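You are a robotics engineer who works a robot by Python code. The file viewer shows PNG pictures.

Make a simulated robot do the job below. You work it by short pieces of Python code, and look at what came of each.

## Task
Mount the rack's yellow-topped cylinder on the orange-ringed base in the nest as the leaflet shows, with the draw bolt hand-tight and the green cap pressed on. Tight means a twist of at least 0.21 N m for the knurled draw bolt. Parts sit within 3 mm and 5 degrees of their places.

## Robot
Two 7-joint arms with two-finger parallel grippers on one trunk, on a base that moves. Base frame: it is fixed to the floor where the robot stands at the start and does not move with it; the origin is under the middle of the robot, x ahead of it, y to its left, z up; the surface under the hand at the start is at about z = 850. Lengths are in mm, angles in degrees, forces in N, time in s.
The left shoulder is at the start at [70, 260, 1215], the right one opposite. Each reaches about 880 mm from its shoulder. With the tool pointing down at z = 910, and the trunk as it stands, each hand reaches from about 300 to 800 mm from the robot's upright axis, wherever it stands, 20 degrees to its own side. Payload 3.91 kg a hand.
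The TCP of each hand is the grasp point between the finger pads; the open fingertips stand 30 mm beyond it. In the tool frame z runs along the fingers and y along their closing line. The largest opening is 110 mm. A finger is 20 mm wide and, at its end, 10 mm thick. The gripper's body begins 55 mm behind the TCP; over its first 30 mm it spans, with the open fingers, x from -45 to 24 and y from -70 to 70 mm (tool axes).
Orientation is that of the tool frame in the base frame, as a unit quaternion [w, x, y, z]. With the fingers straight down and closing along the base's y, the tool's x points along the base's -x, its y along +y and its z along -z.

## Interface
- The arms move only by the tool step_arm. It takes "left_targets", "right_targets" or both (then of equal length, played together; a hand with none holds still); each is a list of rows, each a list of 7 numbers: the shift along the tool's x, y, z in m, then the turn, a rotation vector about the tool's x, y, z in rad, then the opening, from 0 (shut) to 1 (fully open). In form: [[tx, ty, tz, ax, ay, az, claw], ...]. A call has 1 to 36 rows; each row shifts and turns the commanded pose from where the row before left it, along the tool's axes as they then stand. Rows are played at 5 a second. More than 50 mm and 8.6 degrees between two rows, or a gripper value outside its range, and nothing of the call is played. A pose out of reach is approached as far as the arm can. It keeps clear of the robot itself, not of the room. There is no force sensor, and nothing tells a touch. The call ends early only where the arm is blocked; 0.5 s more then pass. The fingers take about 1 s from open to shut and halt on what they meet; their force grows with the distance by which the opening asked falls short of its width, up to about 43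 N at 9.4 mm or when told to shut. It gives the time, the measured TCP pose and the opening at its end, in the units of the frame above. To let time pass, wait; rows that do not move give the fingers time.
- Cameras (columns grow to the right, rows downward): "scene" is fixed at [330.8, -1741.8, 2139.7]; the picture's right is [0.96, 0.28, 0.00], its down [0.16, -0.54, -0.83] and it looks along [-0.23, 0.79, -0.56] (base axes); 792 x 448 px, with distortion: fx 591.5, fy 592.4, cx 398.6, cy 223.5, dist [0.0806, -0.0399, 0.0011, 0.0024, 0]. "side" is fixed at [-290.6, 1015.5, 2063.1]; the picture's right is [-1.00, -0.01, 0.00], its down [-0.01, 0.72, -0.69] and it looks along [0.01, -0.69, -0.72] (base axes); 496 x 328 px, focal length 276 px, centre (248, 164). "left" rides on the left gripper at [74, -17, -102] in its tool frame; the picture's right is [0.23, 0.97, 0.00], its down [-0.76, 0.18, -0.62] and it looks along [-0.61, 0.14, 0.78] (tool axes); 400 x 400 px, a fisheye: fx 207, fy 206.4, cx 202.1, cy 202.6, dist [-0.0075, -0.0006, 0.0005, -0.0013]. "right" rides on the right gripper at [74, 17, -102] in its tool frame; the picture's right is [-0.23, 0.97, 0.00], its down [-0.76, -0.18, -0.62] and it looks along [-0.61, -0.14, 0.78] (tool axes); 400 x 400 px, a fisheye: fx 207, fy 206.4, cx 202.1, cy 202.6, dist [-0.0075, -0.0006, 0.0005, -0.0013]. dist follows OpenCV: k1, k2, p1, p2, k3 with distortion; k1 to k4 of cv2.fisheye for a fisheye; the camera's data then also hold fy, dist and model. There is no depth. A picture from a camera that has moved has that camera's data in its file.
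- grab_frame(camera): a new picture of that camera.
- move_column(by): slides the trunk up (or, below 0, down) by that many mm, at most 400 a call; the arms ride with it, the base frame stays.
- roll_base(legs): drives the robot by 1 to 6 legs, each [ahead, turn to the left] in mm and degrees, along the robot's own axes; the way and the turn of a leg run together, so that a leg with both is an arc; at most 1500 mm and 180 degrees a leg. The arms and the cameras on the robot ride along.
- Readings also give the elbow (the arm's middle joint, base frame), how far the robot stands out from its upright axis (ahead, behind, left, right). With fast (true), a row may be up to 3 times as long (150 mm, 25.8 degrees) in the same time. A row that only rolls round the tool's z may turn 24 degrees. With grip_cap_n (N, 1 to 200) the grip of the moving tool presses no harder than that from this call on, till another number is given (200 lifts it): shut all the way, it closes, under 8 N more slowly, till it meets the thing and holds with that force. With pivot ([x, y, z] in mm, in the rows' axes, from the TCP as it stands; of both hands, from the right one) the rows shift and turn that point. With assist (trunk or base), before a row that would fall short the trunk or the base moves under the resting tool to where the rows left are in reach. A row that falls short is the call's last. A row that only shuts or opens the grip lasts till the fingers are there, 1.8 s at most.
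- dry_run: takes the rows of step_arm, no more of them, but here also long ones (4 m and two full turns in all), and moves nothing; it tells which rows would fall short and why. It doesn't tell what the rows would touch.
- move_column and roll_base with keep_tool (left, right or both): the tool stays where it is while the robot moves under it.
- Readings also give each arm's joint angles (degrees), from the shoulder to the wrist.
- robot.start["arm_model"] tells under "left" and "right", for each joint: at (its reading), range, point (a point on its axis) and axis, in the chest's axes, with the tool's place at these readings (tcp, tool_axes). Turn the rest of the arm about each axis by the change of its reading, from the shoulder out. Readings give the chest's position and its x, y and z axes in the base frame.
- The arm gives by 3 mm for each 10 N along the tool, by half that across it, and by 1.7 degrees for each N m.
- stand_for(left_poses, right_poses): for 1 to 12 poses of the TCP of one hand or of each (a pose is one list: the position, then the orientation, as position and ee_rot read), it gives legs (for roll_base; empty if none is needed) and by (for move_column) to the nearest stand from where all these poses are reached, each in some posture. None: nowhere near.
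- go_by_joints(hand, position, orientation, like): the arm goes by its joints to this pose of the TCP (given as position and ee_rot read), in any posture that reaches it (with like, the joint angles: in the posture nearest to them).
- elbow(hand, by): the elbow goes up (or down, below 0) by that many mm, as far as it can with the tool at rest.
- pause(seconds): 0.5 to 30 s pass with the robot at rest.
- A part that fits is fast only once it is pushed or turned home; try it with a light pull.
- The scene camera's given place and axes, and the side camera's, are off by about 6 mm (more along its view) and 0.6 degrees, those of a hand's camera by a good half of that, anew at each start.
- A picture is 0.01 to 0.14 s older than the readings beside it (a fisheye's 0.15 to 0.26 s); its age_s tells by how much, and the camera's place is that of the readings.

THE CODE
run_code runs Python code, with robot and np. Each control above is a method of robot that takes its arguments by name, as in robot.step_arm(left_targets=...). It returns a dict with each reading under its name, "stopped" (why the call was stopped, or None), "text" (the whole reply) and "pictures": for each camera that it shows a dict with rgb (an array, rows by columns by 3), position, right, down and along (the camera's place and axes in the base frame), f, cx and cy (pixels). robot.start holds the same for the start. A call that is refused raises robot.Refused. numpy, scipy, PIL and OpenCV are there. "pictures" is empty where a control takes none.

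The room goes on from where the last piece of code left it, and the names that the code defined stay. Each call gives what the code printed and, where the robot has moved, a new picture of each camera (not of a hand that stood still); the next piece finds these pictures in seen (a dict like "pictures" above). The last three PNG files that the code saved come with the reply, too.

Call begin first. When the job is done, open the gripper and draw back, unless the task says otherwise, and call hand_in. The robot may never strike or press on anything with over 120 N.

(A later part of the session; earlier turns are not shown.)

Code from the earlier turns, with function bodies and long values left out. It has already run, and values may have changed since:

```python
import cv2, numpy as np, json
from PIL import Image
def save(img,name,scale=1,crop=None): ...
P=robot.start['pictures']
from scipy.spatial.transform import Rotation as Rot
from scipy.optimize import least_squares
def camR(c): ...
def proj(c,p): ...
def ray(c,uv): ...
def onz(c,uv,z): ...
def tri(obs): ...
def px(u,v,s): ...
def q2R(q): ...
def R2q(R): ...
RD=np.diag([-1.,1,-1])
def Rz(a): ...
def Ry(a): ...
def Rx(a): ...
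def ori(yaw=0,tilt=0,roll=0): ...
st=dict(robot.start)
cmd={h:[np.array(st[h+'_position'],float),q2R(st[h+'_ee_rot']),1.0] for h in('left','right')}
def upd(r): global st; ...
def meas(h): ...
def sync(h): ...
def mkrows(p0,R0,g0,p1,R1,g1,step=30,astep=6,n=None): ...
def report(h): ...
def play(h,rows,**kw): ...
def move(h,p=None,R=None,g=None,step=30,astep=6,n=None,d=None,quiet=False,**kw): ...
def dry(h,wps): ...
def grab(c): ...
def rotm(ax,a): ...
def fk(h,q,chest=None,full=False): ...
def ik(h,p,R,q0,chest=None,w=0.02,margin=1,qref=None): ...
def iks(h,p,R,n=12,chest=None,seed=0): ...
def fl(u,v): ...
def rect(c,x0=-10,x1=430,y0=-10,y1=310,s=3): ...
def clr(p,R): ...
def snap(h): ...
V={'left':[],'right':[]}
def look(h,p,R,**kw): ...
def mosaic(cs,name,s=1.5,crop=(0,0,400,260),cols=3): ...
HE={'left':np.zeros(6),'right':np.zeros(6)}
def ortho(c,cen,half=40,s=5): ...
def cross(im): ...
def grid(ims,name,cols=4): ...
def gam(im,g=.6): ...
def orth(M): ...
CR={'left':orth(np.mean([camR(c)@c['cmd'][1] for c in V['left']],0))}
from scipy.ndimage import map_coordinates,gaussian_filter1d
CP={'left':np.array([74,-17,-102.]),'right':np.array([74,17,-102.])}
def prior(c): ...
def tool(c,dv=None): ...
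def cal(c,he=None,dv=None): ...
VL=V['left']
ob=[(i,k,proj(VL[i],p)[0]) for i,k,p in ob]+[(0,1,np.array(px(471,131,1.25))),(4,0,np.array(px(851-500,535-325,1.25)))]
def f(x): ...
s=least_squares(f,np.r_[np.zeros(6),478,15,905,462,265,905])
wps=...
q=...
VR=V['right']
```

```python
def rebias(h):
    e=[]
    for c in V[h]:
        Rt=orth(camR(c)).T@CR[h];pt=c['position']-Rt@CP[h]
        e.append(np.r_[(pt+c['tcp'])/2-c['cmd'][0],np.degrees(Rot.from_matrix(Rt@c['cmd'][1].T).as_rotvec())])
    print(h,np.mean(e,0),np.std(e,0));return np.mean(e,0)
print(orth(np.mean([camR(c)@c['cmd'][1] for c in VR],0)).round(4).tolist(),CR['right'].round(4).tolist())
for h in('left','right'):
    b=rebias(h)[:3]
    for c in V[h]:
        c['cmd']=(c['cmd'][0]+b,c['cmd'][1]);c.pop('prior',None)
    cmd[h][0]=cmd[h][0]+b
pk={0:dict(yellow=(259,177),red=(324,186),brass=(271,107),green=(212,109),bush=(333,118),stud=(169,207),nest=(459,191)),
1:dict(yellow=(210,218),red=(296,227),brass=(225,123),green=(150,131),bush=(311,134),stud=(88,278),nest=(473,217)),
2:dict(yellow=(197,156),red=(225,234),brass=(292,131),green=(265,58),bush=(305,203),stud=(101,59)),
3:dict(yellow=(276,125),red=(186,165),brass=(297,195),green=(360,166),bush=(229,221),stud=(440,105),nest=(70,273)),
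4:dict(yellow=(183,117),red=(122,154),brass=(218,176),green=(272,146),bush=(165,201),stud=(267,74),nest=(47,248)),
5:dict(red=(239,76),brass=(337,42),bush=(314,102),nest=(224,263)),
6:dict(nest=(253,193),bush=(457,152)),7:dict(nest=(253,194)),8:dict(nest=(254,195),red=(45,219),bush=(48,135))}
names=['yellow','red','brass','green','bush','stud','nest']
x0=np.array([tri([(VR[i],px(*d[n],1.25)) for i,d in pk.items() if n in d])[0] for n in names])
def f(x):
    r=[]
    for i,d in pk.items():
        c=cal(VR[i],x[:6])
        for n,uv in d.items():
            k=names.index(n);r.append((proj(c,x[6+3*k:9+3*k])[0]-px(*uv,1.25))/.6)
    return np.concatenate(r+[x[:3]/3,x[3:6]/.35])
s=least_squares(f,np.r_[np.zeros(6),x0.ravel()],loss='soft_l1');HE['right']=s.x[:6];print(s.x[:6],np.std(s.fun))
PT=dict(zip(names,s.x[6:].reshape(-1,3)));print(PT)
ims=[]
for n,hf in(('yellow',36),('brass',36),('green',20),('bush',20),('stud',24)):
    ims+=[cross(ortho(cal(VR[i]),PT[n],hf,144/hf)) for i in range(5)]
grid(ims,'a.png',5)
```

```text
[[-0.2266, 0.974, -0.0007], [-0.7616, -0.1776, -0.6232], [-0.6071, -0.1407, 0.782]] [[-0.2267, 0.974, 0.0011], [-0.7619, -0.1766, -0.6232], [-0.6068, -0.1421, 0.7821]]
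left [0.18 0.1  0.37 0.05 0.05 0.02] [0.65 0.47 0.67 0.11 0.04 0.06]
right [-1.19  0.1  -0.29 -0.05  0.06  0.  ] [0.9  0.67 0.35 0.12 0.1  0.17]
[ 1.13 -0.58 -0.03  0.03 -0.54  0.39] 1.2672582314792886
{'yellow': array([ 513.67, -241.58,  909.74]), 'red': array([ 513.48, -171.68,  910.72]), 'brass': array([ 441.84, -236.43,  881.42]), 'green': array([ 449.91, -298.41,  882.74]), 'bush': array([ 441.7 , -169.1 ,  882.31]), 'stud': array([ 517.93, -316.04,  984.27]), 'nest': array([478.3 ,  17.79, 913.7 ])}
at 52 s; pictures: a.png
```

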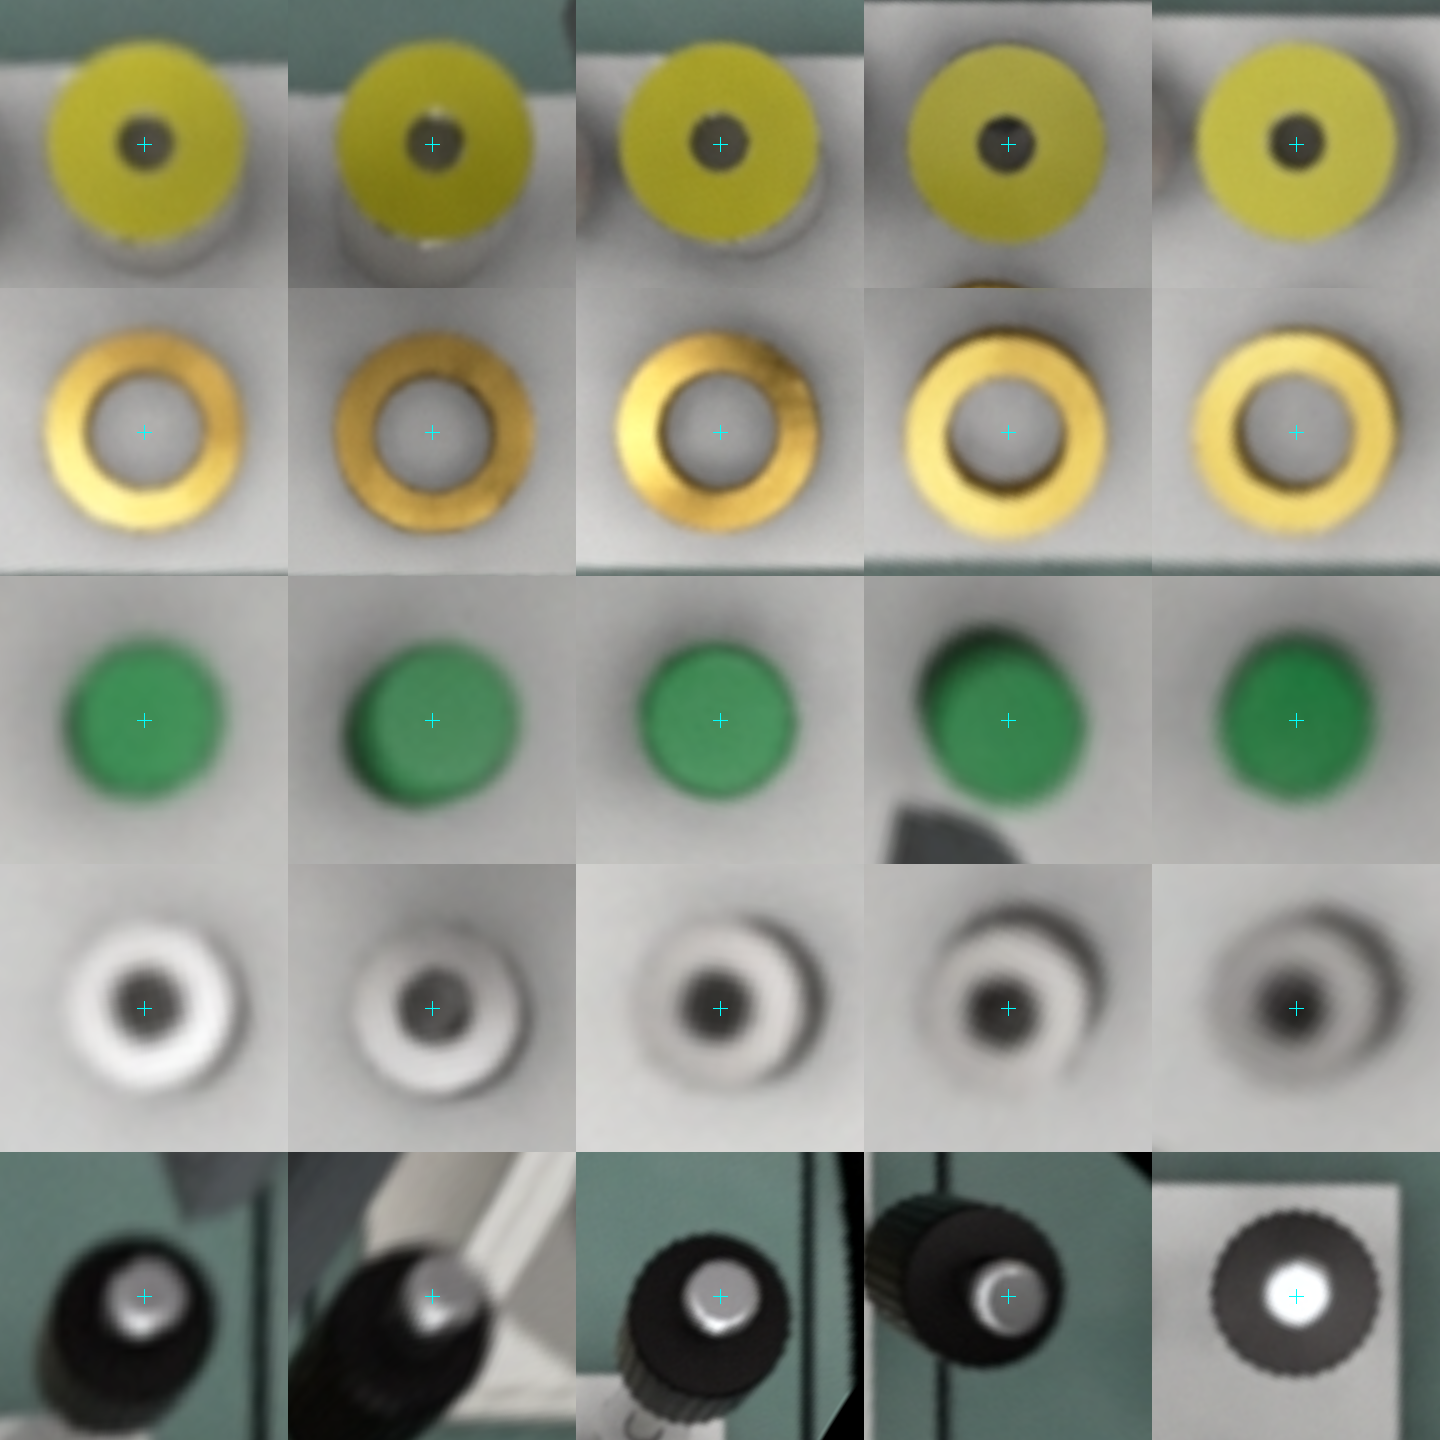

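```python
MASK={}
for h,polys in dict(left=[[(40,205),(68,200),(95,162),(118,143),(134,146),(134,175),(108,218),(290,247),(260,190),(268,175),(287,178),(330,247),(400,270),(400,400),(0,400),(0,260)]],
                    right=[[(62,250),(75,245),(98,202),(120,175),(134,174),(143,198),(124,246),(310,212),(274,170),(275,142),(292,140),(322,165),(345,203),(400,205),(400,400),(0,400),(0,280)]]).items():
    m=np.ones((400,400),np.uint8);cv2.fillPoly(m,[np.array(p) for p in polys],0)
    yy,xx=np.mgrid[:400,:400];m[np.hypot(xx-202,yy-202)>205]=0;m[:3]=0;m[:,:3]=0;m[:,-3:]=0
    MASK[h]=m
CH={'lum':(.33,.34,.33),'yel':(.5,.5,-1),'red':(1,-.5,-.5),'ora':(1,0,-1),'grn':(-.5,1,-.5),'g':(0,1,0),'r':(1,0,0)}
def edges(cc,mask,cen,r,zt,zb,ch,sign,srch=2.5,minc=4,side=None):
    # zb: for a silhouette, the height of the edge on the camera's side
    cp=cc['position'];dist=np.linalg.norm(cp-np.array([cen[0],cen[1],zt]))
    n=int(np.clip(2*np.pi*r*207/dist/1.5,16,90));a=np.arange(n)*2*np.pi/n
    u=np.stack([np.cos(a),np.sin(a)],1);xy=np.array(cen[:2])+r*u
    facing=((cp[:2]-xy)*u).sum(1)>0
    isb=facing&(zb is not None)
    z=np.where(isb,zb if zb is not None else zt,zt)
    uv=proj(cc,np.c_[xy,z]);t=proj(cc,np.c_[xy+.1*np.stack([-u[:,1],u[:,0]],1),z])-uv
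    o=proj(cc,np.c_[xy+.1*u,z])-uv
    nn=np.stack([t[:,1],-t[:,0]],1);nn/=np.linalg.norm(nn,axis=1)[:,None];nn*=np.sign((nn*o).sum(1))[:,None]
    sc=(nn*o).sum(1)/.1
    img=cc['rgb'].astype(float)@np.array(CH[ch])
    ss=np.arange(-srch-1.5,srch+1.51,.125);pp=uv[:,None]+ss[None,:,None]*nn[:,None]
    pr=map_coordinates(img,[pp[...,1],pp[...,0]],order=3,mode='nearest')
    g=gaussian_filter1d(pr,4,axis=1,order=1)*8
    g=g*sign if sign else np.abs(g)
    g[:,np.abs(ss)>srch]=-1e9
    k=g.argmax(1);s=ss[k];e=uv+s[:,None]*nn
    ok=(g.max(1)>minc)&(np.abs(s)<srch-.1)
    ii=np.round(e).astype(int);ins=(ii>=0).all(1)&(ii<400).all(1);ok&=ins
    if mask is not None: ok&=mask[np.clip(ii[:,1],0,399),np.clip(ii[:,0],0,399)]>0
    if side=='far': ok&=~facing
    if side=='near': ok&=facing
    return e[ok],isb[ok],sc[ok]
def cres(cc,e,isb,sc,cen,r,zt,zb):
    z=np.where(isb,zb if zb is not None else zt,zt);d=ray(cc,e);p=cc['position']
    q=p[:2]+d[:,:2]*((z-p[2])/d[:,2])[:,None]
    return (np.linalg.norm(q-np.array(cen[:2]),axis=1)-r)*sc
G=dict(yx=513.7,yy=-241.6,yz=909,yr=25,yh=7.3,rx=513.5,ry=-171.7,bx=441.8,by=-236.4,bz=881,br=25,rack=874,gx=449.9,gy=-298.4,gz=884,gr=11,
 ux=441.7,uy=-169.1,uz=882,uh=5,ox=461,oy=267,oz=905,orr=24,oi=17,dz=867,dr=85,dzb=855,nx=478.6,ny=18.2,nz=909,nr=15,ndz=877,ndr=66,ndb=868,rr=25,rh=7.3)
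F=[('yx','yy','yr','yz',None,'yel',-1),('yx','yy','yh','yz',None,'yel',1),('rx','ry','rr','yz',None,'red',-1),('rx','ry','rh','yz',None,'red',1),
('bx','by','br','bz','rack','ora',-1),('gx','gy','gr','gz','rack','r',1),('ux','uy','uh','uz',None,'lum',1),
('ox','oy','orr','oz',None,'ora',-1),('ox','oy','oi','oz',None,'ora',1),('ox','oy','dr','dz','dzb','r',-1),('nx','ny','nr','nz',None,'lum',-1),('nx','ny','ndr','ndz','ndb','g',1)]
def collect(views,F,srch):
    ob=[]
    for i,c in enumerate(views):
        cc=cal(c)
        for ft in F:
            x,y,r,zt,zb,ch,sg=ft[:7]
            v=np.array([G[x],G[y],G[zt]])-cc['position']
            if np.degrees(np.arctan2(np.hypot(*v[:2]),-v[2]))>48: continue
            e,isb,sc=edges(cc,c.get('mask',MASK[c['hand']]),(G[x],G[y]),G[r],G[zt],G[zb] if zb else None,ch,sg,srch,side=ft[7] if len(ft)>7 else None)
            if len(e)>=10: ob.append((i,ft,e,isb,sc))
    return ob
def bundle(views,F,srch=2.5,fixhe=False,extra=None,sd=(.5,.08),free=None):
    ob=collect(views,F,srch)
    keys=sorted({k for o in ob for k in o[1][:5] if k}) if free is None else free
    nv=len(views);nk=len(keys)
    x0=np.r_[HE['left'],HE['right'],[G[k] for k in keys],np.concatenate([c.get('dv',np.zeros(6)) for c in views])]
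    def f(x):
        g=dict(G);g.update(zip(keys,x[12:12+nk]));he={'left':x[:6],'right':x[6:12]};dv=x[12+nk:].reshape(-1,6)
        cs=[cal(c,he[c['hand']],dv[i]) for i,c in enumerate(views)];r=[]
        for i,ft,e,isb,sc in ob:
            d=cres(cs[i],e,isb,sc,(g[ft[0]],g[ft[1]]),g[ft[2]],g[ft[3]],g[ft[4]] if ft[4] else None)/.25
            r.append(np.sign(d)*np.sqrt(np.log1p(d*d))*min(1,np.sqrt(12/len(d))))
        r.append((dv/np.repeat(sd,3)).ravel())
        r.append((x[:12]-x0[:12])*1e3 if fixhe else x[:12]/np.tile(np.repeat([2.5,.3],3),2))
        r.append((x[12:12+nk]-x0[12:12+nk])/20)
        if extra: r.append(extra(he,g))
        return np.concatenate(r)
    s=least_squares(f,x0,max_nfev=25)
    x=s.x;HE['left']=x[:6];HE['right']=x[6:12];G.update(zip(keys,x[12:12+nk]))
    for c,d in zip(views,x[12+nk:].reshape(-1,6)): c['dv']=d
    sg=np.sqrt(np.diag(np.linalg.inv(s.jac.T@s.jac)))
    print('cost',round(s.cost,1),'HE',x[:12],'sd',sg[:12]);print(' '.join(f'{k}={G[k]:.1f}({e:.1f})' for k,e in zip(keys,sg[12:])))
    return ob
AV=VL+VR
for srch in(3.5,2.5,1.8): ob=bundle(AV,F,srch)
print(np.array([c['dv'] for c in AV]))
```

```text
cost 264.8 HE [ 2.23  0.14 -1.63  0.12  0.14  0.09 -0.74 -0.92  2.02 -0.09 -0.11  0.3 ] sd [0.37 0.3  1.71 0.05 0.08 0.07 0.32 0.28 1.71 0.05 0.07 0.07]
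br=24.4(0.1) bx=441.8(0.2) by=-236.5(0.2) bz=881.2(1.8) dr=85.9(0.2) dz=868.4(1.8) dzb=867.1(1.8) gr=11.0(0.1) gx=449.9(0.3) gy=-298.1(0.3) gz=882.5(1.8) ndb=870.8(1.8) ndr=65.9(0.1) ndz=881.4(1.8) nr=14.3(0.0) nx=478.3(0.2) ny=18.5(0.2) nz=910.9(1.7) oi=16.7(0.1) orr=23.2(0.1) ox=460.9(0.2) oy=266.9(0.3) oz=907.8(1.7) rack=876.5(1.8) rh=7.2(0.0) rr=24.3(0.1) rx=513.7(0.2) ry=-172.0(0.2) uh=4.9(0.0) ux=441.9(0.2) uy=-169.7(0.2) uz=881.1(1.7) yh=7.3(0.0) yr=24.3(0.1) yx=513.6(0.2) yy=-241.6(0.2) yz=908.7(1.7)
cost 260.8 HE [ 2.25  0.07 -1.82  0.1   0.13  0.08 -0.74 -0.93  1.85 -0.1  -0.1   0.33] sd [0.37 0.3  1.71 0.05 0.08 0.07 0.32 0.28 1.71 0.05 0.07 0.07]
br=24.4(0.1) bx=441.8(0.2) by=-236.4(0.2) bz=881.2(1.8) dr=85.9(0.2) dz=868.5(1.8) dzb=867.6(1.8) gr=10.9(0.1) gx=449.8(0.3) gy=-298.1(0.3) gz=882.6(1.8) ndb=870.9(1.8) ndr=65.9(0.1) ndz=881.7(1.8) nr=14.3(0.0) nx=478.3(0.2) ny=18.5(0.2) nz=911.1(1.7) oi=16.7(0.0) orr=23.2(0.1) ox=460.9(0.2) oy=266.9(0.3) oz=908.0(1.7) rack=876.6(1.8) rh=7.2(0.0) rr=24.3(0.1) rx=513.8(0.2) ry=-171.9(0.2) uh=4.8(0.0) ux=441.9(0.2) uy=-169.7(0.2) uz=881.1(1.7) yh=7.3(0.0) yr=24.3(0.1) yx=513.6(0.2) yy=-241.6(0.2) yz=908.8(1.7)
cost 250.0 HE [ 2.29  0.08 -1.85  0.1   0.12  0.08 -0.72 -0.93  1.85 -0.1  -0.11  0.34] sd [0.37 0.3  1.71 0.05 0.08 0.07 0.32 0.28 1.71 0.05 0.07 0.07]
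br=24.4(0.1) bx=441.8(0.2) by=-236.4(0.2) bz=881.4(1.8) dr=85.9(0.2) dz=868.6(1.8) dzb=867.6(1.8) gr=10.9(0.1) gx=449.8(0.3) gy=-298.1(0.3) gz=882.8(1.8) ndb=870.9(1.8) ndr=65.9(0.1) ndz=881.7(1.8) nr=14.3(0.0) nx=478.4(0.2) ny=18.5(0.2) nz=911.0(1.7) oi=16.7(0.1) orr=23.2(0.1) ox=460.9(0.2) oy=266.9(0.3) oz=908.0(1.7) rack=876.7(1.8) rh=7.2(0.0) rr=24.3(0.1) rx=513.8(0.2) ry=-172.0(0.2) uh=4.8(0.0) ux=441.9(0.2) uy=-169.7(0.2) uz=881.1(1.7) yh=7.3(0.0) yr=24.3(0.1) yx=513.6(0.2) yy=-241.6(0.2) yz=908.9(1.7)
[[-0.1  -0.31  0.05 -0.05 -0.03 -0.02]
 [-0.49  0.34 -0.35  0.02  0.01 -0.02]
 [-0.08 -0.44  0.14 -0.01 -0.02  0.  ]
 [-0.2  -0.03  0.12  0.   -0.02  0.  ]
 [-0.01 -0.08  0.79  0.02  0.    0.03]
 [ 0.41 -0.28 -0.45  0.02 -0.02 -0.  ]
 [-0.31 -0.09 -0.2   0.    0.    0.  ]
 [-0.08 -0.11 -0.17  0.02  0.    0.  ]
 [ 0.29  0.03  0.14 -0.01 -0.02  0.01]
 [ 0.13  0.07  0.06  0.01 -0.05  0.02]
 [ 0.34  0.08 -0.44  0.01 -0.01 -0.02]
 [ 0.01 -0.39 -0.22 -0.01  0.01  0.03]
 [ 0.41 -0.36  0.01 -0.05 -0.02 -0.04]
 [-0.34  0.48 -0.13 -0.    0.03  0.05]
 [ 0.59  0.34  0.46  0.02 -0.01  0.01]
 [ 0.09 -0.18 -0.11  0.01 -0.04 -0.01]
 [-0.06  0.51  0.36 -0.   -0.02  0.  ]
 [-0.6   0.41 -0.06  0.01  0.01 -0.05]]
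at 52 s; pictures: none, as the robot has not moved
```

```python
def toolcam(h,rgb=None,he=None):
    he=HE[h] if he is None else he
    M=CR[h]@Rot.from_rotvec(np.radians(he[3:])).as_matrix().T
    o={k:P[h][k] for k in('f','fy','cx','cy','dist','model')};o.update(position=CP[h]+he[:3],right=M[0],down=M[1],along=M[2],rgb=rgb);return o
def over(cc,lines,s=6,crop=(0,0,400,400),g=.7,col=(0,255,255)):
    im=gam(cv2.resize(cc['rgb'][crop[1]:crop[3],crop[0]:crop[2]],None,fx=s,fy=s,interpolation=cv2.INTER_CUBIC),g)
    for ln in lines:
        ln=np.array(ln,float)
        if len(ln)<12: ln=np.concatenate([np.linspace(a,b,12) for a,b in zip(ln[:-1],ln[1:])])
        uv=(proj(cc,ln)-crop[:2]+.5)*s-.5
        cv2.polylines(im,[np.round(uv*16).astype(np.int32)],False,col,1,cv2.LINE_AA,4)
    return im
def circ(x,y,z,r):
    a=np.linspace(0,2*np.pi,73);return np.c_[x+r*np.cos(a),y+r*np.sin(a),z+0*a]
def fing(gap):
    return [[(10,sg*gap/2,-40),(10,sg*gap/2,30),(-10,sg*gap/2,30),(-10,sg*gap/2,-40)] for sg in(-1,1)]+[[(10,sg*gap/2,30),(10,sg*(gap/2+10),30),(10,sg*(gap/2+10),10)] for sg in(-1,1)]
a=over(toolcam('left',VL[2]['rgb']),fing(109.8),5,(60,130,340,260));b=over(toolcam('right',VR[2]['rgb']),fing(109.9),5,(70,130,350,260))
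Image.fromarray(np.vstack([a,b])).save('a.png')
```

```text
at 52 s; pictures: a.png
```

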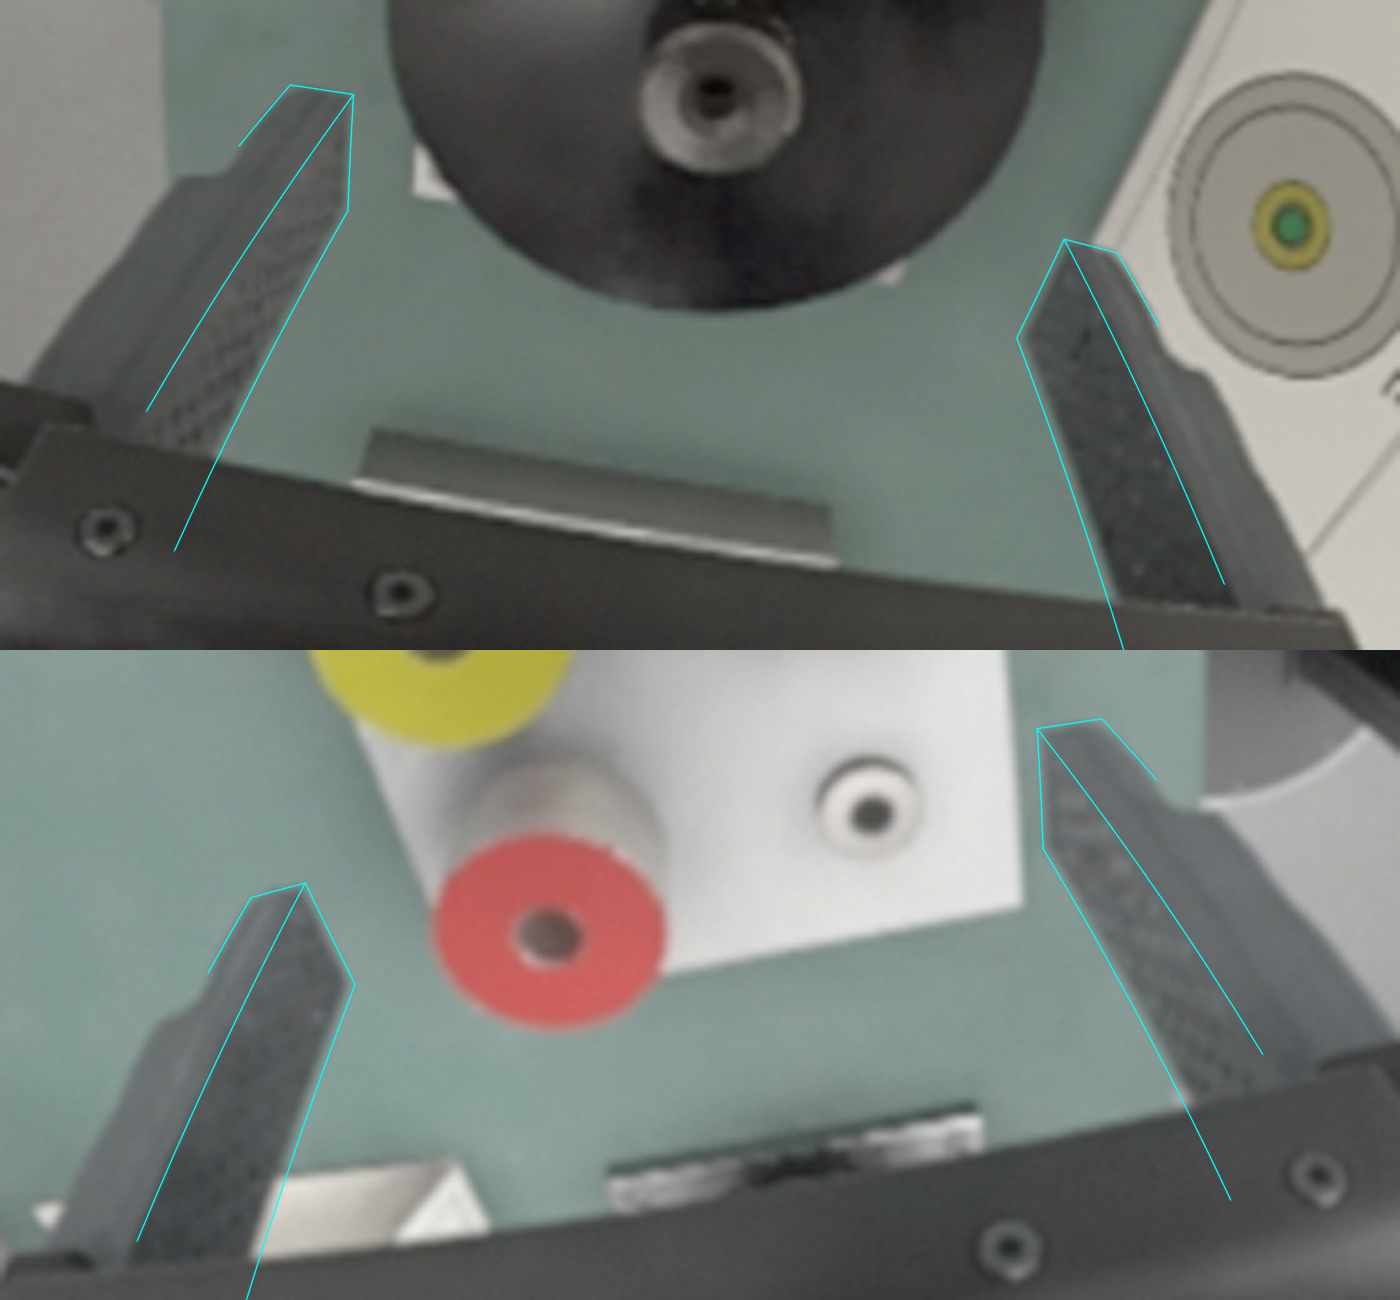

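```python
def around(cc,p,hw,hh=None):
    hh=hh or hw;u=proj(cc,p)[0].round().astype(int);x=int(np.clip(u[0]-hw,0,400-2*hw));y=int(np.clip(u[1]-hh,0,400-2*hh));return (x,y,x+2*hw,y+2*hh)
ox,oy=G['ox'],G['oy']
ls=[circ(ox,oy,908,24.5),circ(ox,oy,884,24.5),circ(ox,oy,884,69),circ(ox,oy,868,69),circ(ox,oy,868,86),circ(ox,oy,852,86)]
ims=[]
for c in(VL[0],VL[4],VL[8],VR[6]):
    cc=cal(c);ims.append(over(cc,ls,5,around(cc,(ox,oy,880),68),g=.9))
grid(ims,'a.png',2)
ims=[]
for c in(VL[0],VL[4],VL[8],VR[6]):
    cc=cal(c);ims.append(over(cc,[],5,around(cc,(ox,oy,880),68),g=.9))
grid(ims,'b.png',2)
```

```text
at 52 s; pictures: a.png, b.png
```

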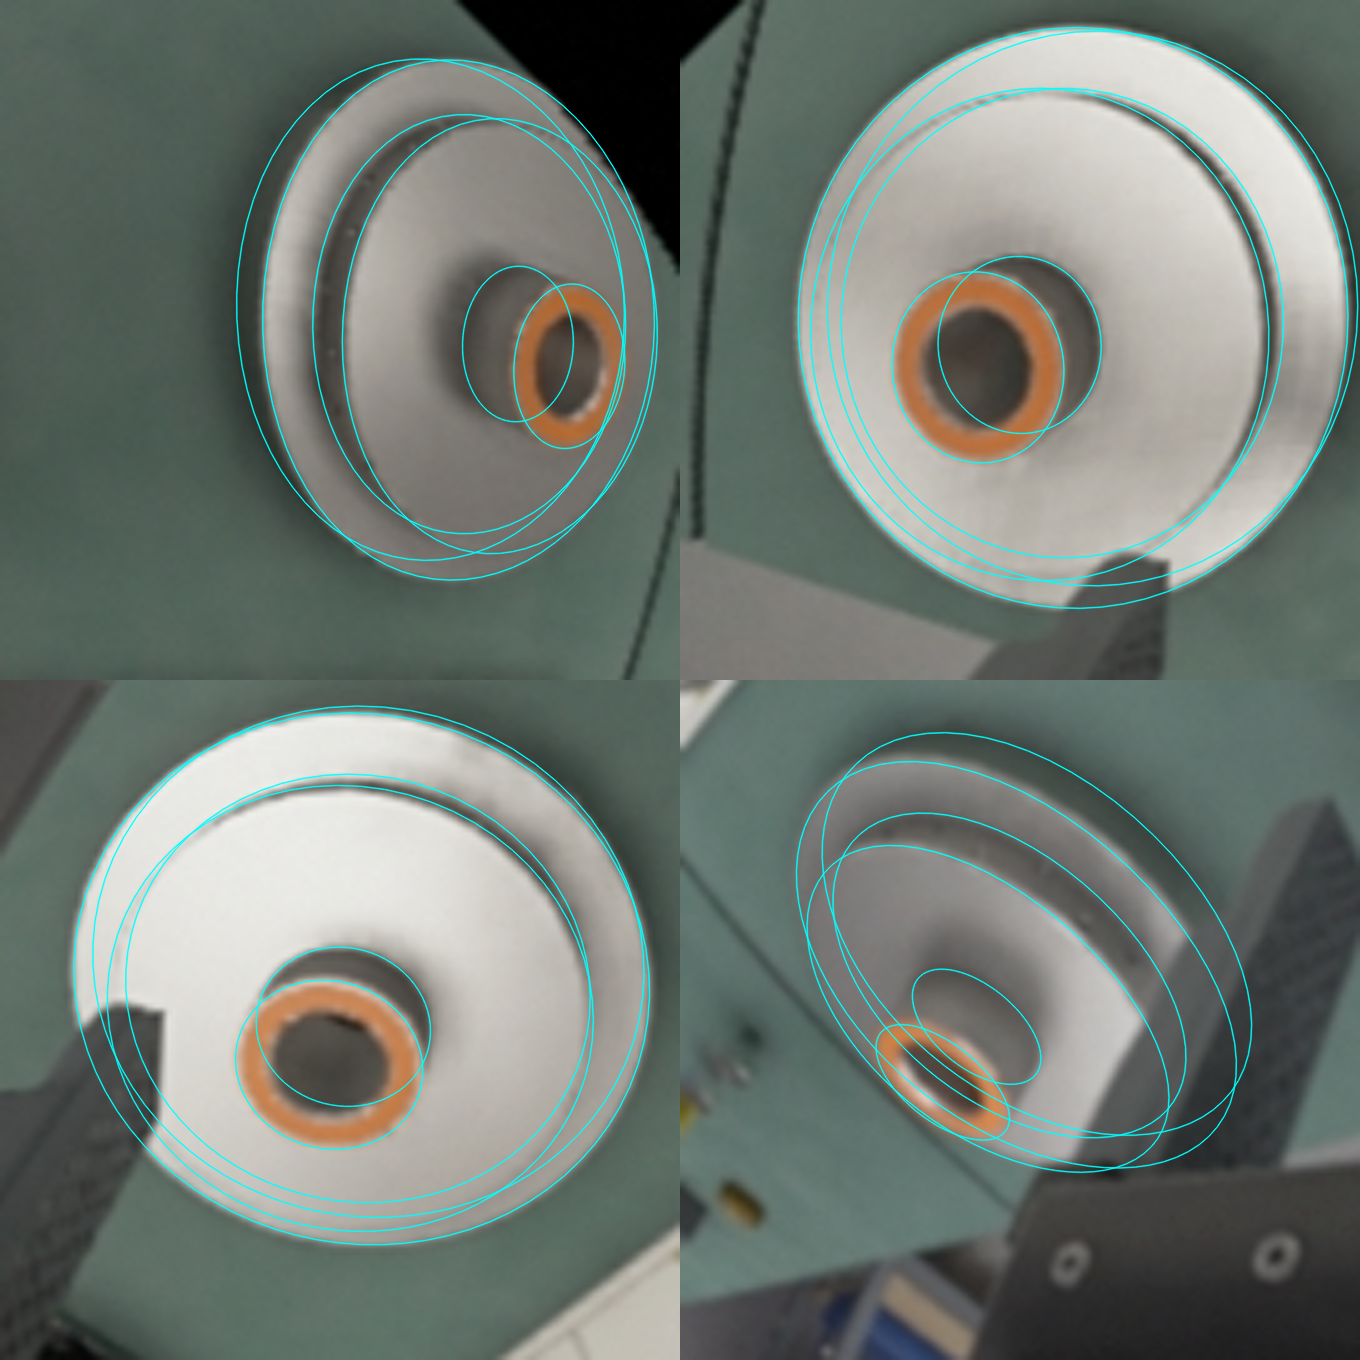

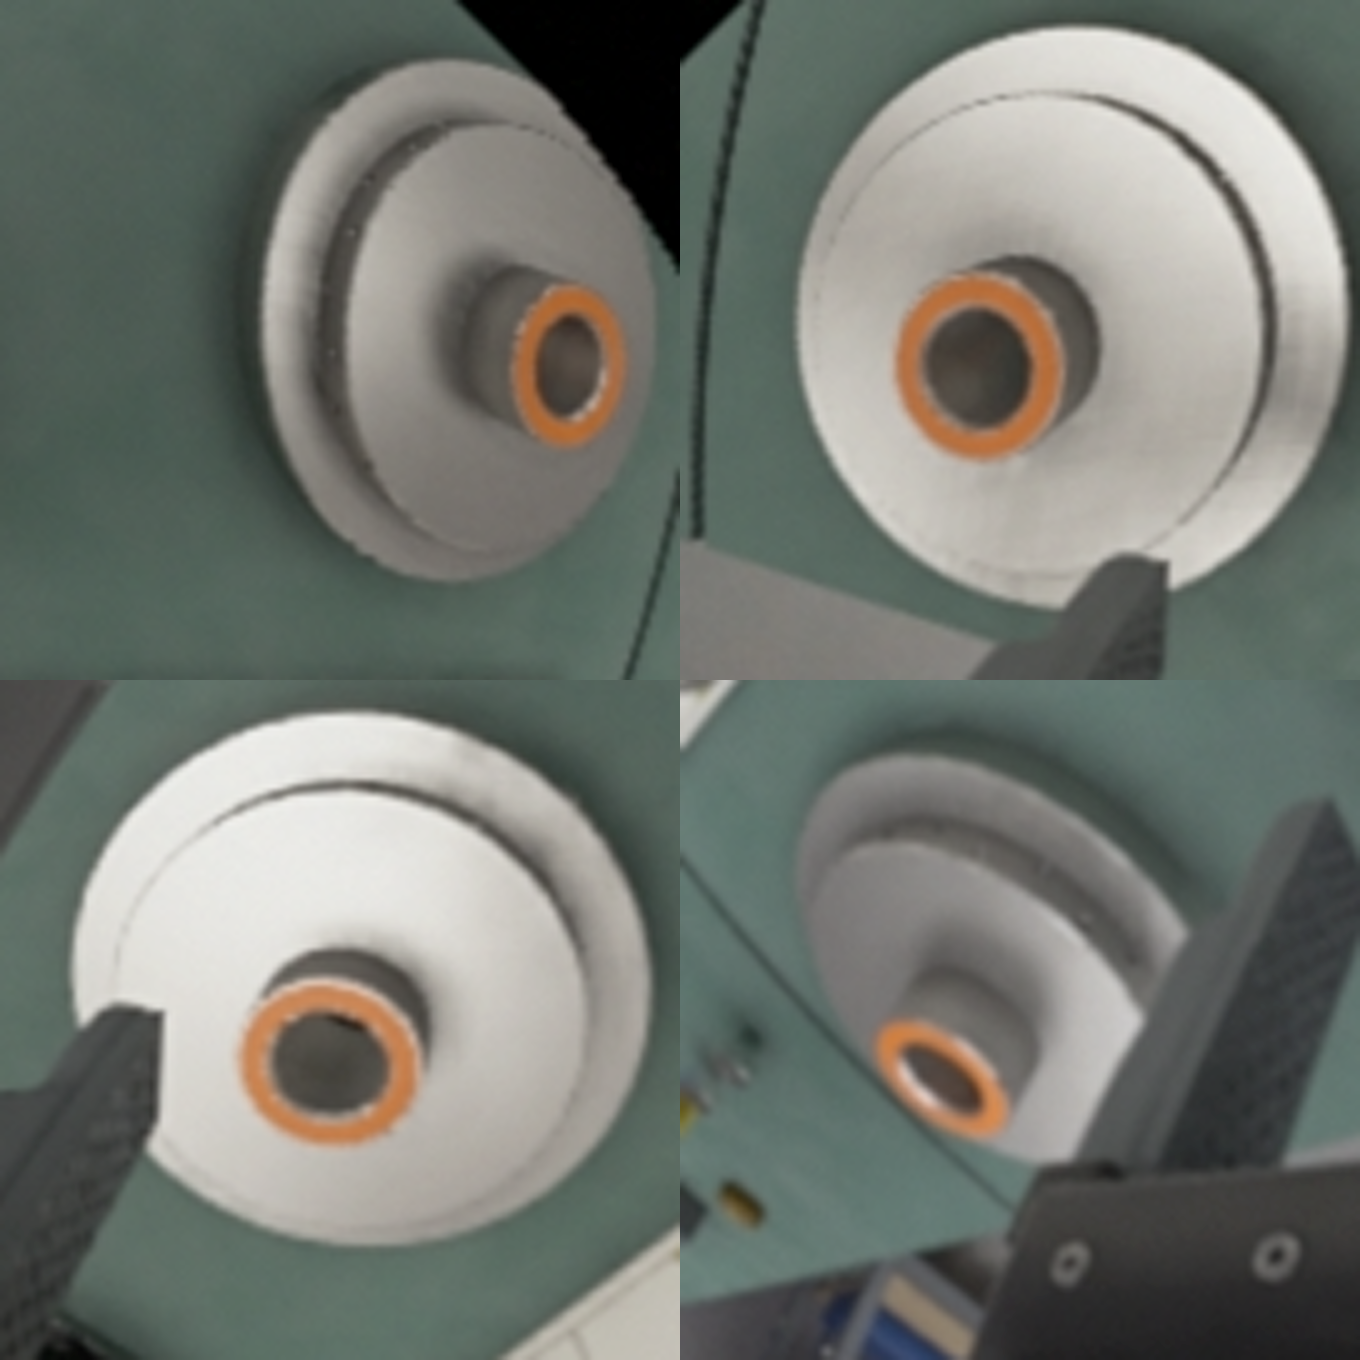

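```python
move('right',(470,-60,1040),ori(60),astep=8);move('right',(450,-230,1040),ori(90),astep=8)
move('left',(ox,oy,970),ori(-90),g=72/110,astep=8)
move('left',(ox,oy,935),step=15)
move('left',(ox,oy,916.5),step=8)
c=snap('left');cc=cal(c)
Image.fromarray(over(cc,[circ(ox,oy,908,23.2),circ(ox,oy,908,16.7)],5,(90,90,330,280),g=.9)).save('a.png')
```

```text
right t 53.9 pos [ 471.7  -60.3 1041.1] err [ 1.7 -0.3  1.1] rot err [-0.04 -0.16  0.  ] gap 109.9 J [116.9, 8.0, -109.9, 106.5, -67.2, 21.0, 128.1] stop None
right t 55.6 pos [ 451.6 -230.6 1038.9] err [ 1.6 -0.6 -1.1] rot err [-0.   -0.16  0.16] gap 109.9 J [122.3, 32.5, -118.3, 122.8, -67.3, 17.3, 87.0] stop None
left t 57.1 pos [460.8 267.7 969.3] err [-0.13  0.82 -0.7 ] rot err [ 0.08 -0.08 -0.16] gap 72.0 J [113.3, 36.7, -122.1, 119.9, -65.7, 7.7, 79.4] stop None
left t 58.1 pos [460.4 267.1 934.6] err [-0.53  0.22 -0.4 ] rot err [ 0.08  0.08 -0.08] gap 72.0 J [108.6, 36.4, -123.0, 118.4, -64.1, 3.3, 78.3] stop None
left t 59.1 pos [460.4 266.6 916.1] err [-0.53 -0.28 -0.4 ] rot err [ 0.08  0.08 -0.08] gap 72.0 J [106.1, 36.1, -123.4, 117.5, -63.2, 1.1, 77.7] stop None
at 60 s; pictures: scene, right, left, side, a.png
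```

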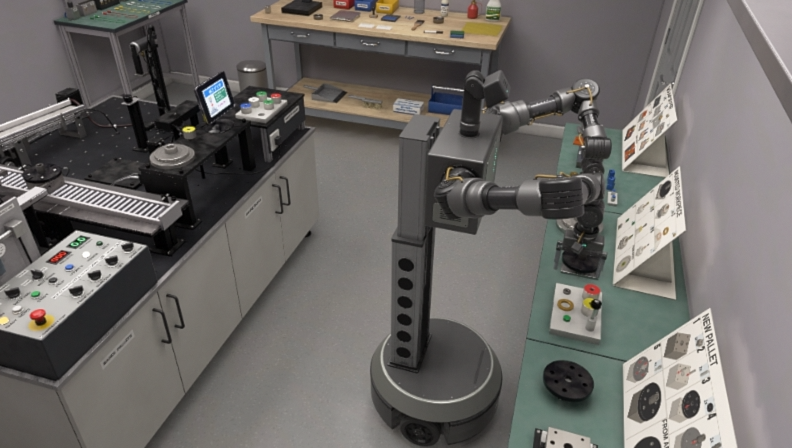

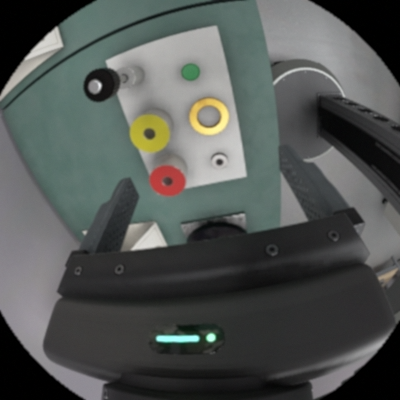

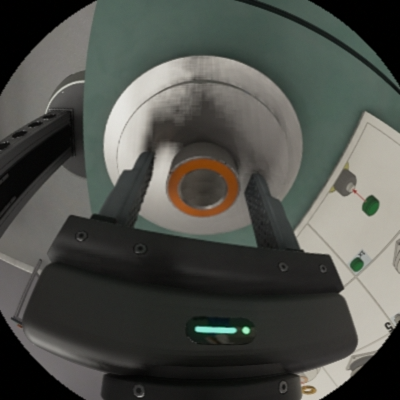

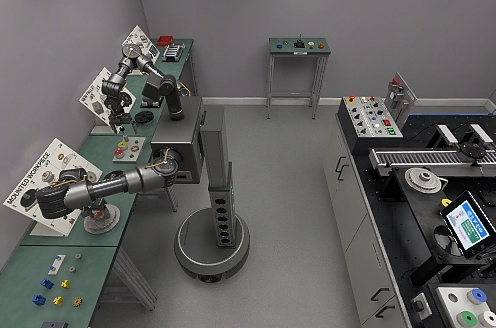

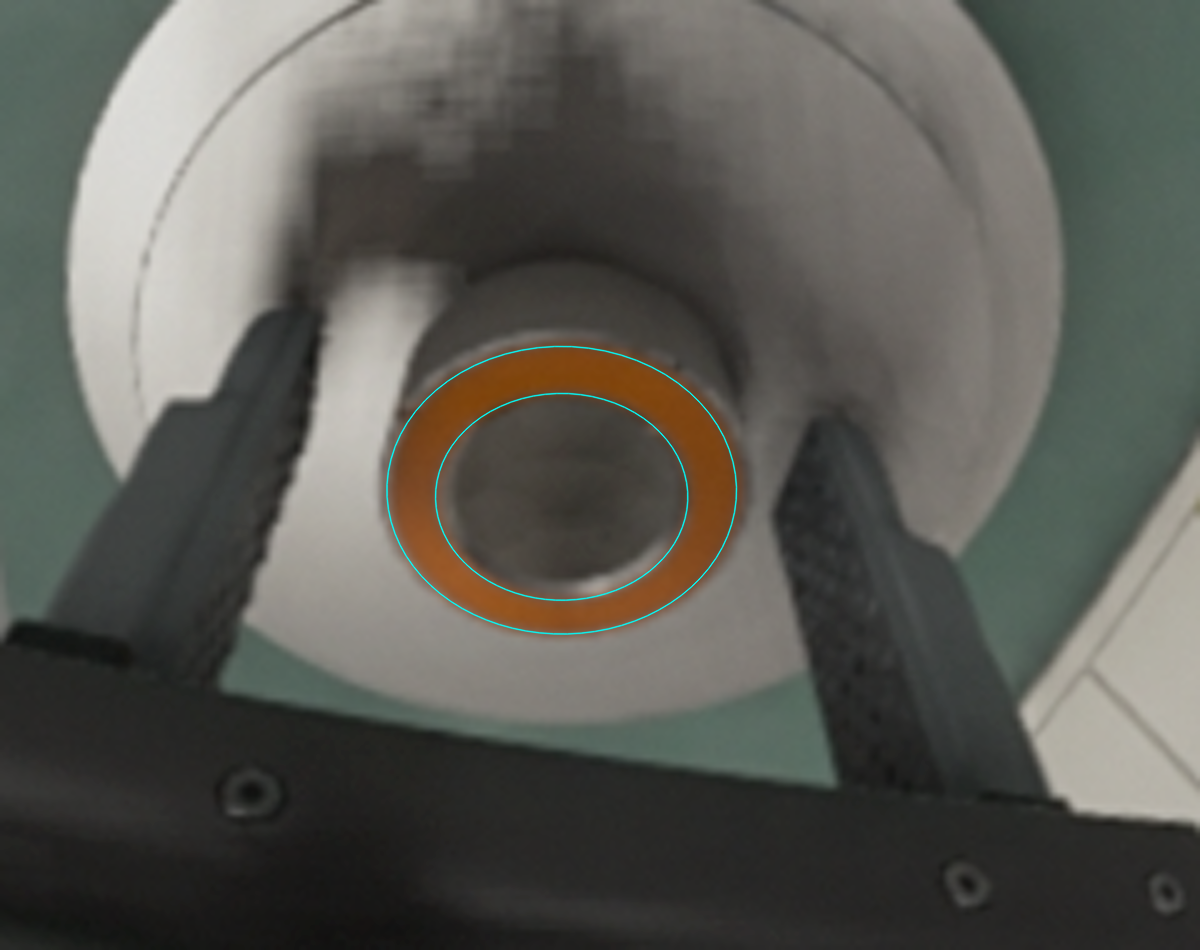

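```python
def grip(h,g,wait=2,**kw):
    r=play(h,[[0,0,0,0,0,0,float(g)]]*wait,**kw);cmd[h][2]=g;report(h);return r
def fitc(cc,specs,cen,z,srch=3,freez=True,mask=None,it=3,verbose=True):
    # specs: (r, dz, dzb, ch, sign[, side]); one axis, level circles. returns x,y,z
    x=np.array([cen[0],cen[1],z],float)
    for k in range(it):
        ob=[(s,edges(cc,mask,x[:2],s[0],x[2]+s[1],None if s[2] is None else x[2]+s[2],s[3],s[4],srch if k==0 else 2,side=s[5] if len(s)>5 else None)) for s in specs]
        def f(y):
            zz=y[2] if freez else z
            return np.concatenate([cres(cc,*e,y[:2],s[0]+(0 if freez else y[2]-z),zz+s[1],None if s[2] is None else zz+s[2]) for s,e in ob if len(e[0])])
        s=least_squares(f,x,loss='cauchy',f_scale=.3);x=s.x.copy();dr=x[2]-z
        if not freez: x[2]=z
    if verbose: print('fit',x,'n',[len(e[0]) for _,e in ob],'mad',round(float(np.median(np.abs(s.fun))),2),'' if freez else f'dr {dr:.2f}')
    return x
def handcam(c):
    # camera in a level frame at the TCP: axes of the base at yaw 0 turned with the tool (z up)
    t=toolcam(c['hand'],c['rgb']);o=dict(t)
    for k in('position','right','down','along'): o[k]=RD@t[k]
    return o
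ORA=[(23.2,0,None,'ora',-1),(16.7,0,None,'ora',1)]
fitc(handcam(c),ORA,(0,0),-8.5,freez=False);fitc(handcam(c),ORA,(0,0),-8.5)
grip('left',0)
c=snap('left');fitc(handcam(c),ORA,(0,0),-8.5,freez=False);fitc(handcam(c),ORA,(0,0),-8.5)
move('left',d=(0,0,20),step=5)
c=snap('left');fitc(handcam(c),ORA,(0,0),-8.5,freez=False);fitc(handcam(c),ORA,(0,0),-8.5)
Image.fromarray(over(handcam(c),[circ(0,0,-8.5,23.2),circ(0,0,-8.5,16.7),circ(0,0,-48,86)],5,(90,40,330,280),g=.9)).save('a.png')
```

```text
fit [ 0.2   0.93 -8.5 ] n [90, 90] mad 0.08 dr 0.08
fit [-0.08  0.86 -8.09] n [90, 90] mad 0.12 
left t 60.6 pos [460.9 267.  915.7] err [-0.03  0.12 -0.8 ] rot err [ 0.08  0.08 -0.08] gap 49.1 J [106.1, 36.1, -123.4, 117.4, -63.1, 1.0, 77.6] stop None
fit [ 0.26  0.3  -8.5 ] n [90, 90] mad 0.1 dr 0.10
fit [-0.12  0.22 -7.95] n [90, 90] mad 0.12 
left t 63.4 pos [461.2 267.5 935.9] err [ 0.27  0.62 -0.6 ] rot err [ 0.   -0.16 -0.16] gap 48.9 J [109.7, 36.0, -123.5, 119.1, -63.8, 3.6, 79.2] stop None
fit [-0.81  0.08 -8.5 ] n [90, 90] mad 0.09 dr -0.14
fit [-0.29  0.2  -9.27] n [90, 90] mad 0.12
at 64 s; pictures: scene, left, side, a.png
```

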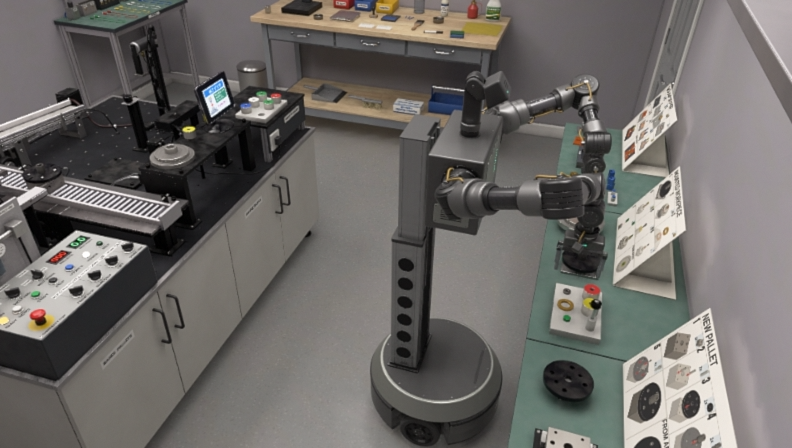

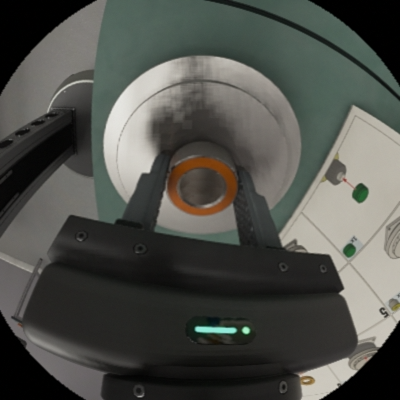

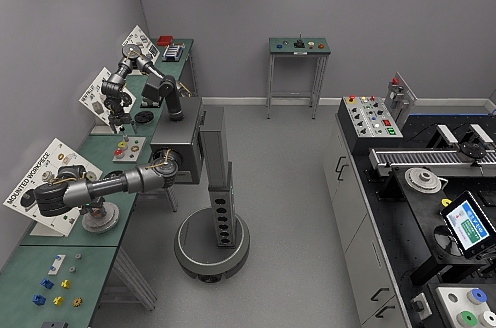

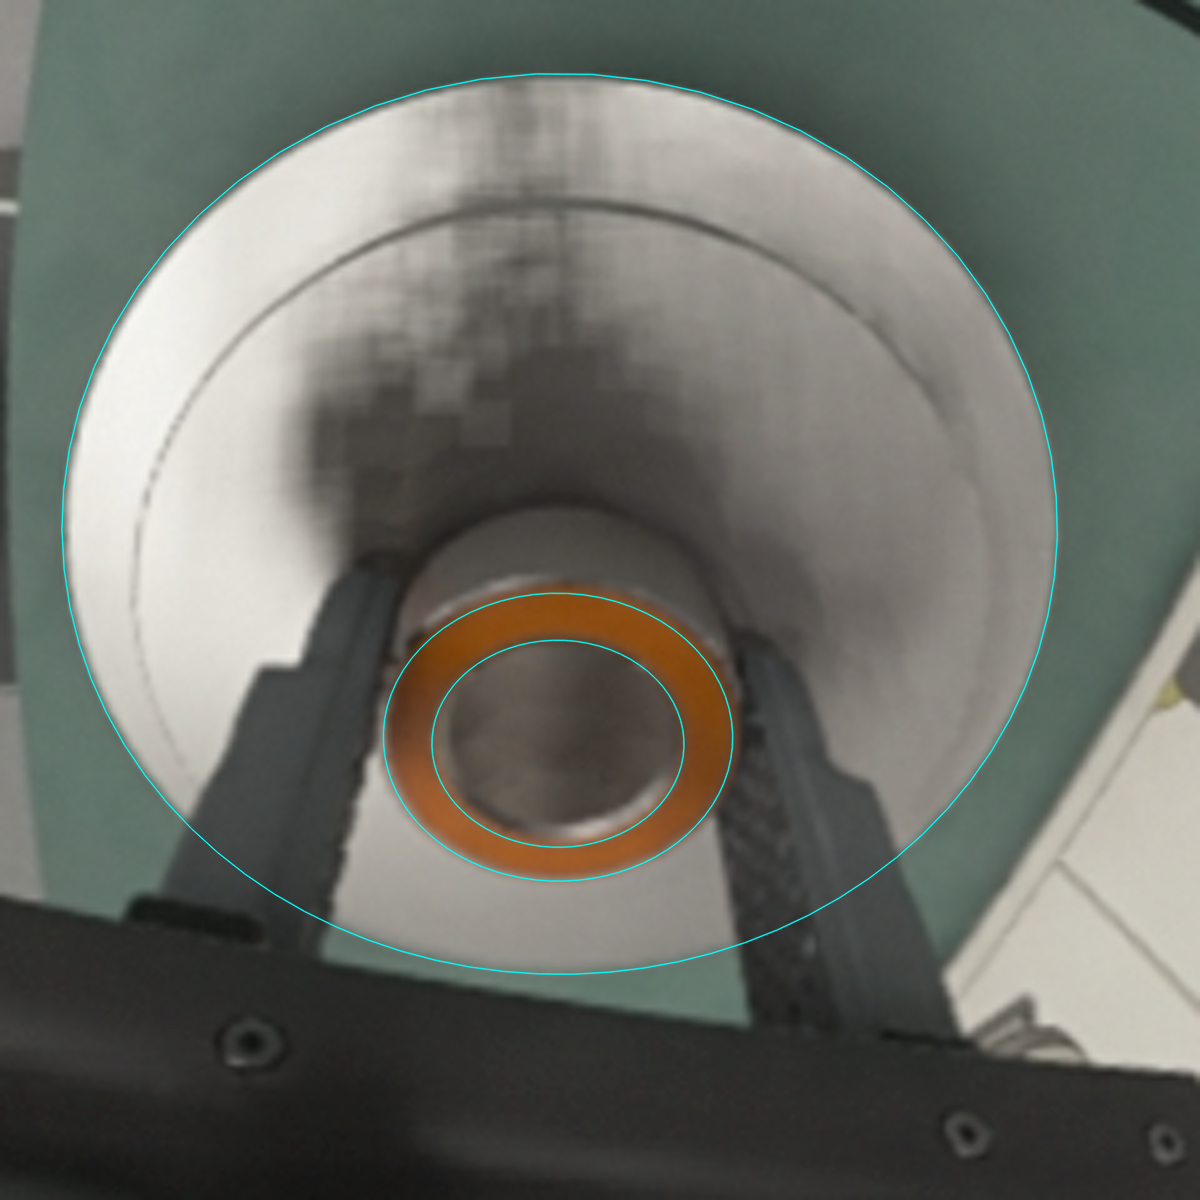

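```python
nx,ny=G['nx'],G['ny']
move('left',(ox,oy,998),step=15)
c=snap('left');fitc(handcam(c),ORA,(0,0),-9.3)
move('left',(nx,ny,998),step=20)
c=snap('left');x=fitc(handcam(c),ORA,(0,0),-9.3);print(prior(c)[0])
cr=snap('right');VR.append(cr)
save(grab('scene')['rgb'],'a.png',7,(530,200,640,300))
```

```text
left t 65.6 pos [460.3 267.6 996.1] err [-0.63  0.72 -1.9 ] rot err [ 0.    0.   -0.16] gap 48.9 J [116.3, 37.2, -120.0, 120.9, -68.2, 10.9, 80.2] stop None
fit [-0.26  0.2  -9.3 ] n [90, 90] mad 0.12 
left t 69.6 pos [478.2  18.6 998.4] err [-0.16  0.15  0.4 ] rot err [ 0.16  0.   -0.16] gap 48.9 J [111.0, 1.3, -110.7, 99.9, -66.9, 17.2, 98.2] stop None
fit [-0.3  0.2 -9.3] n [90, 90] mad 0.12 
[477.82  18.48 998.28]
at 71 s; pictures: scene, left, side, a.png
```

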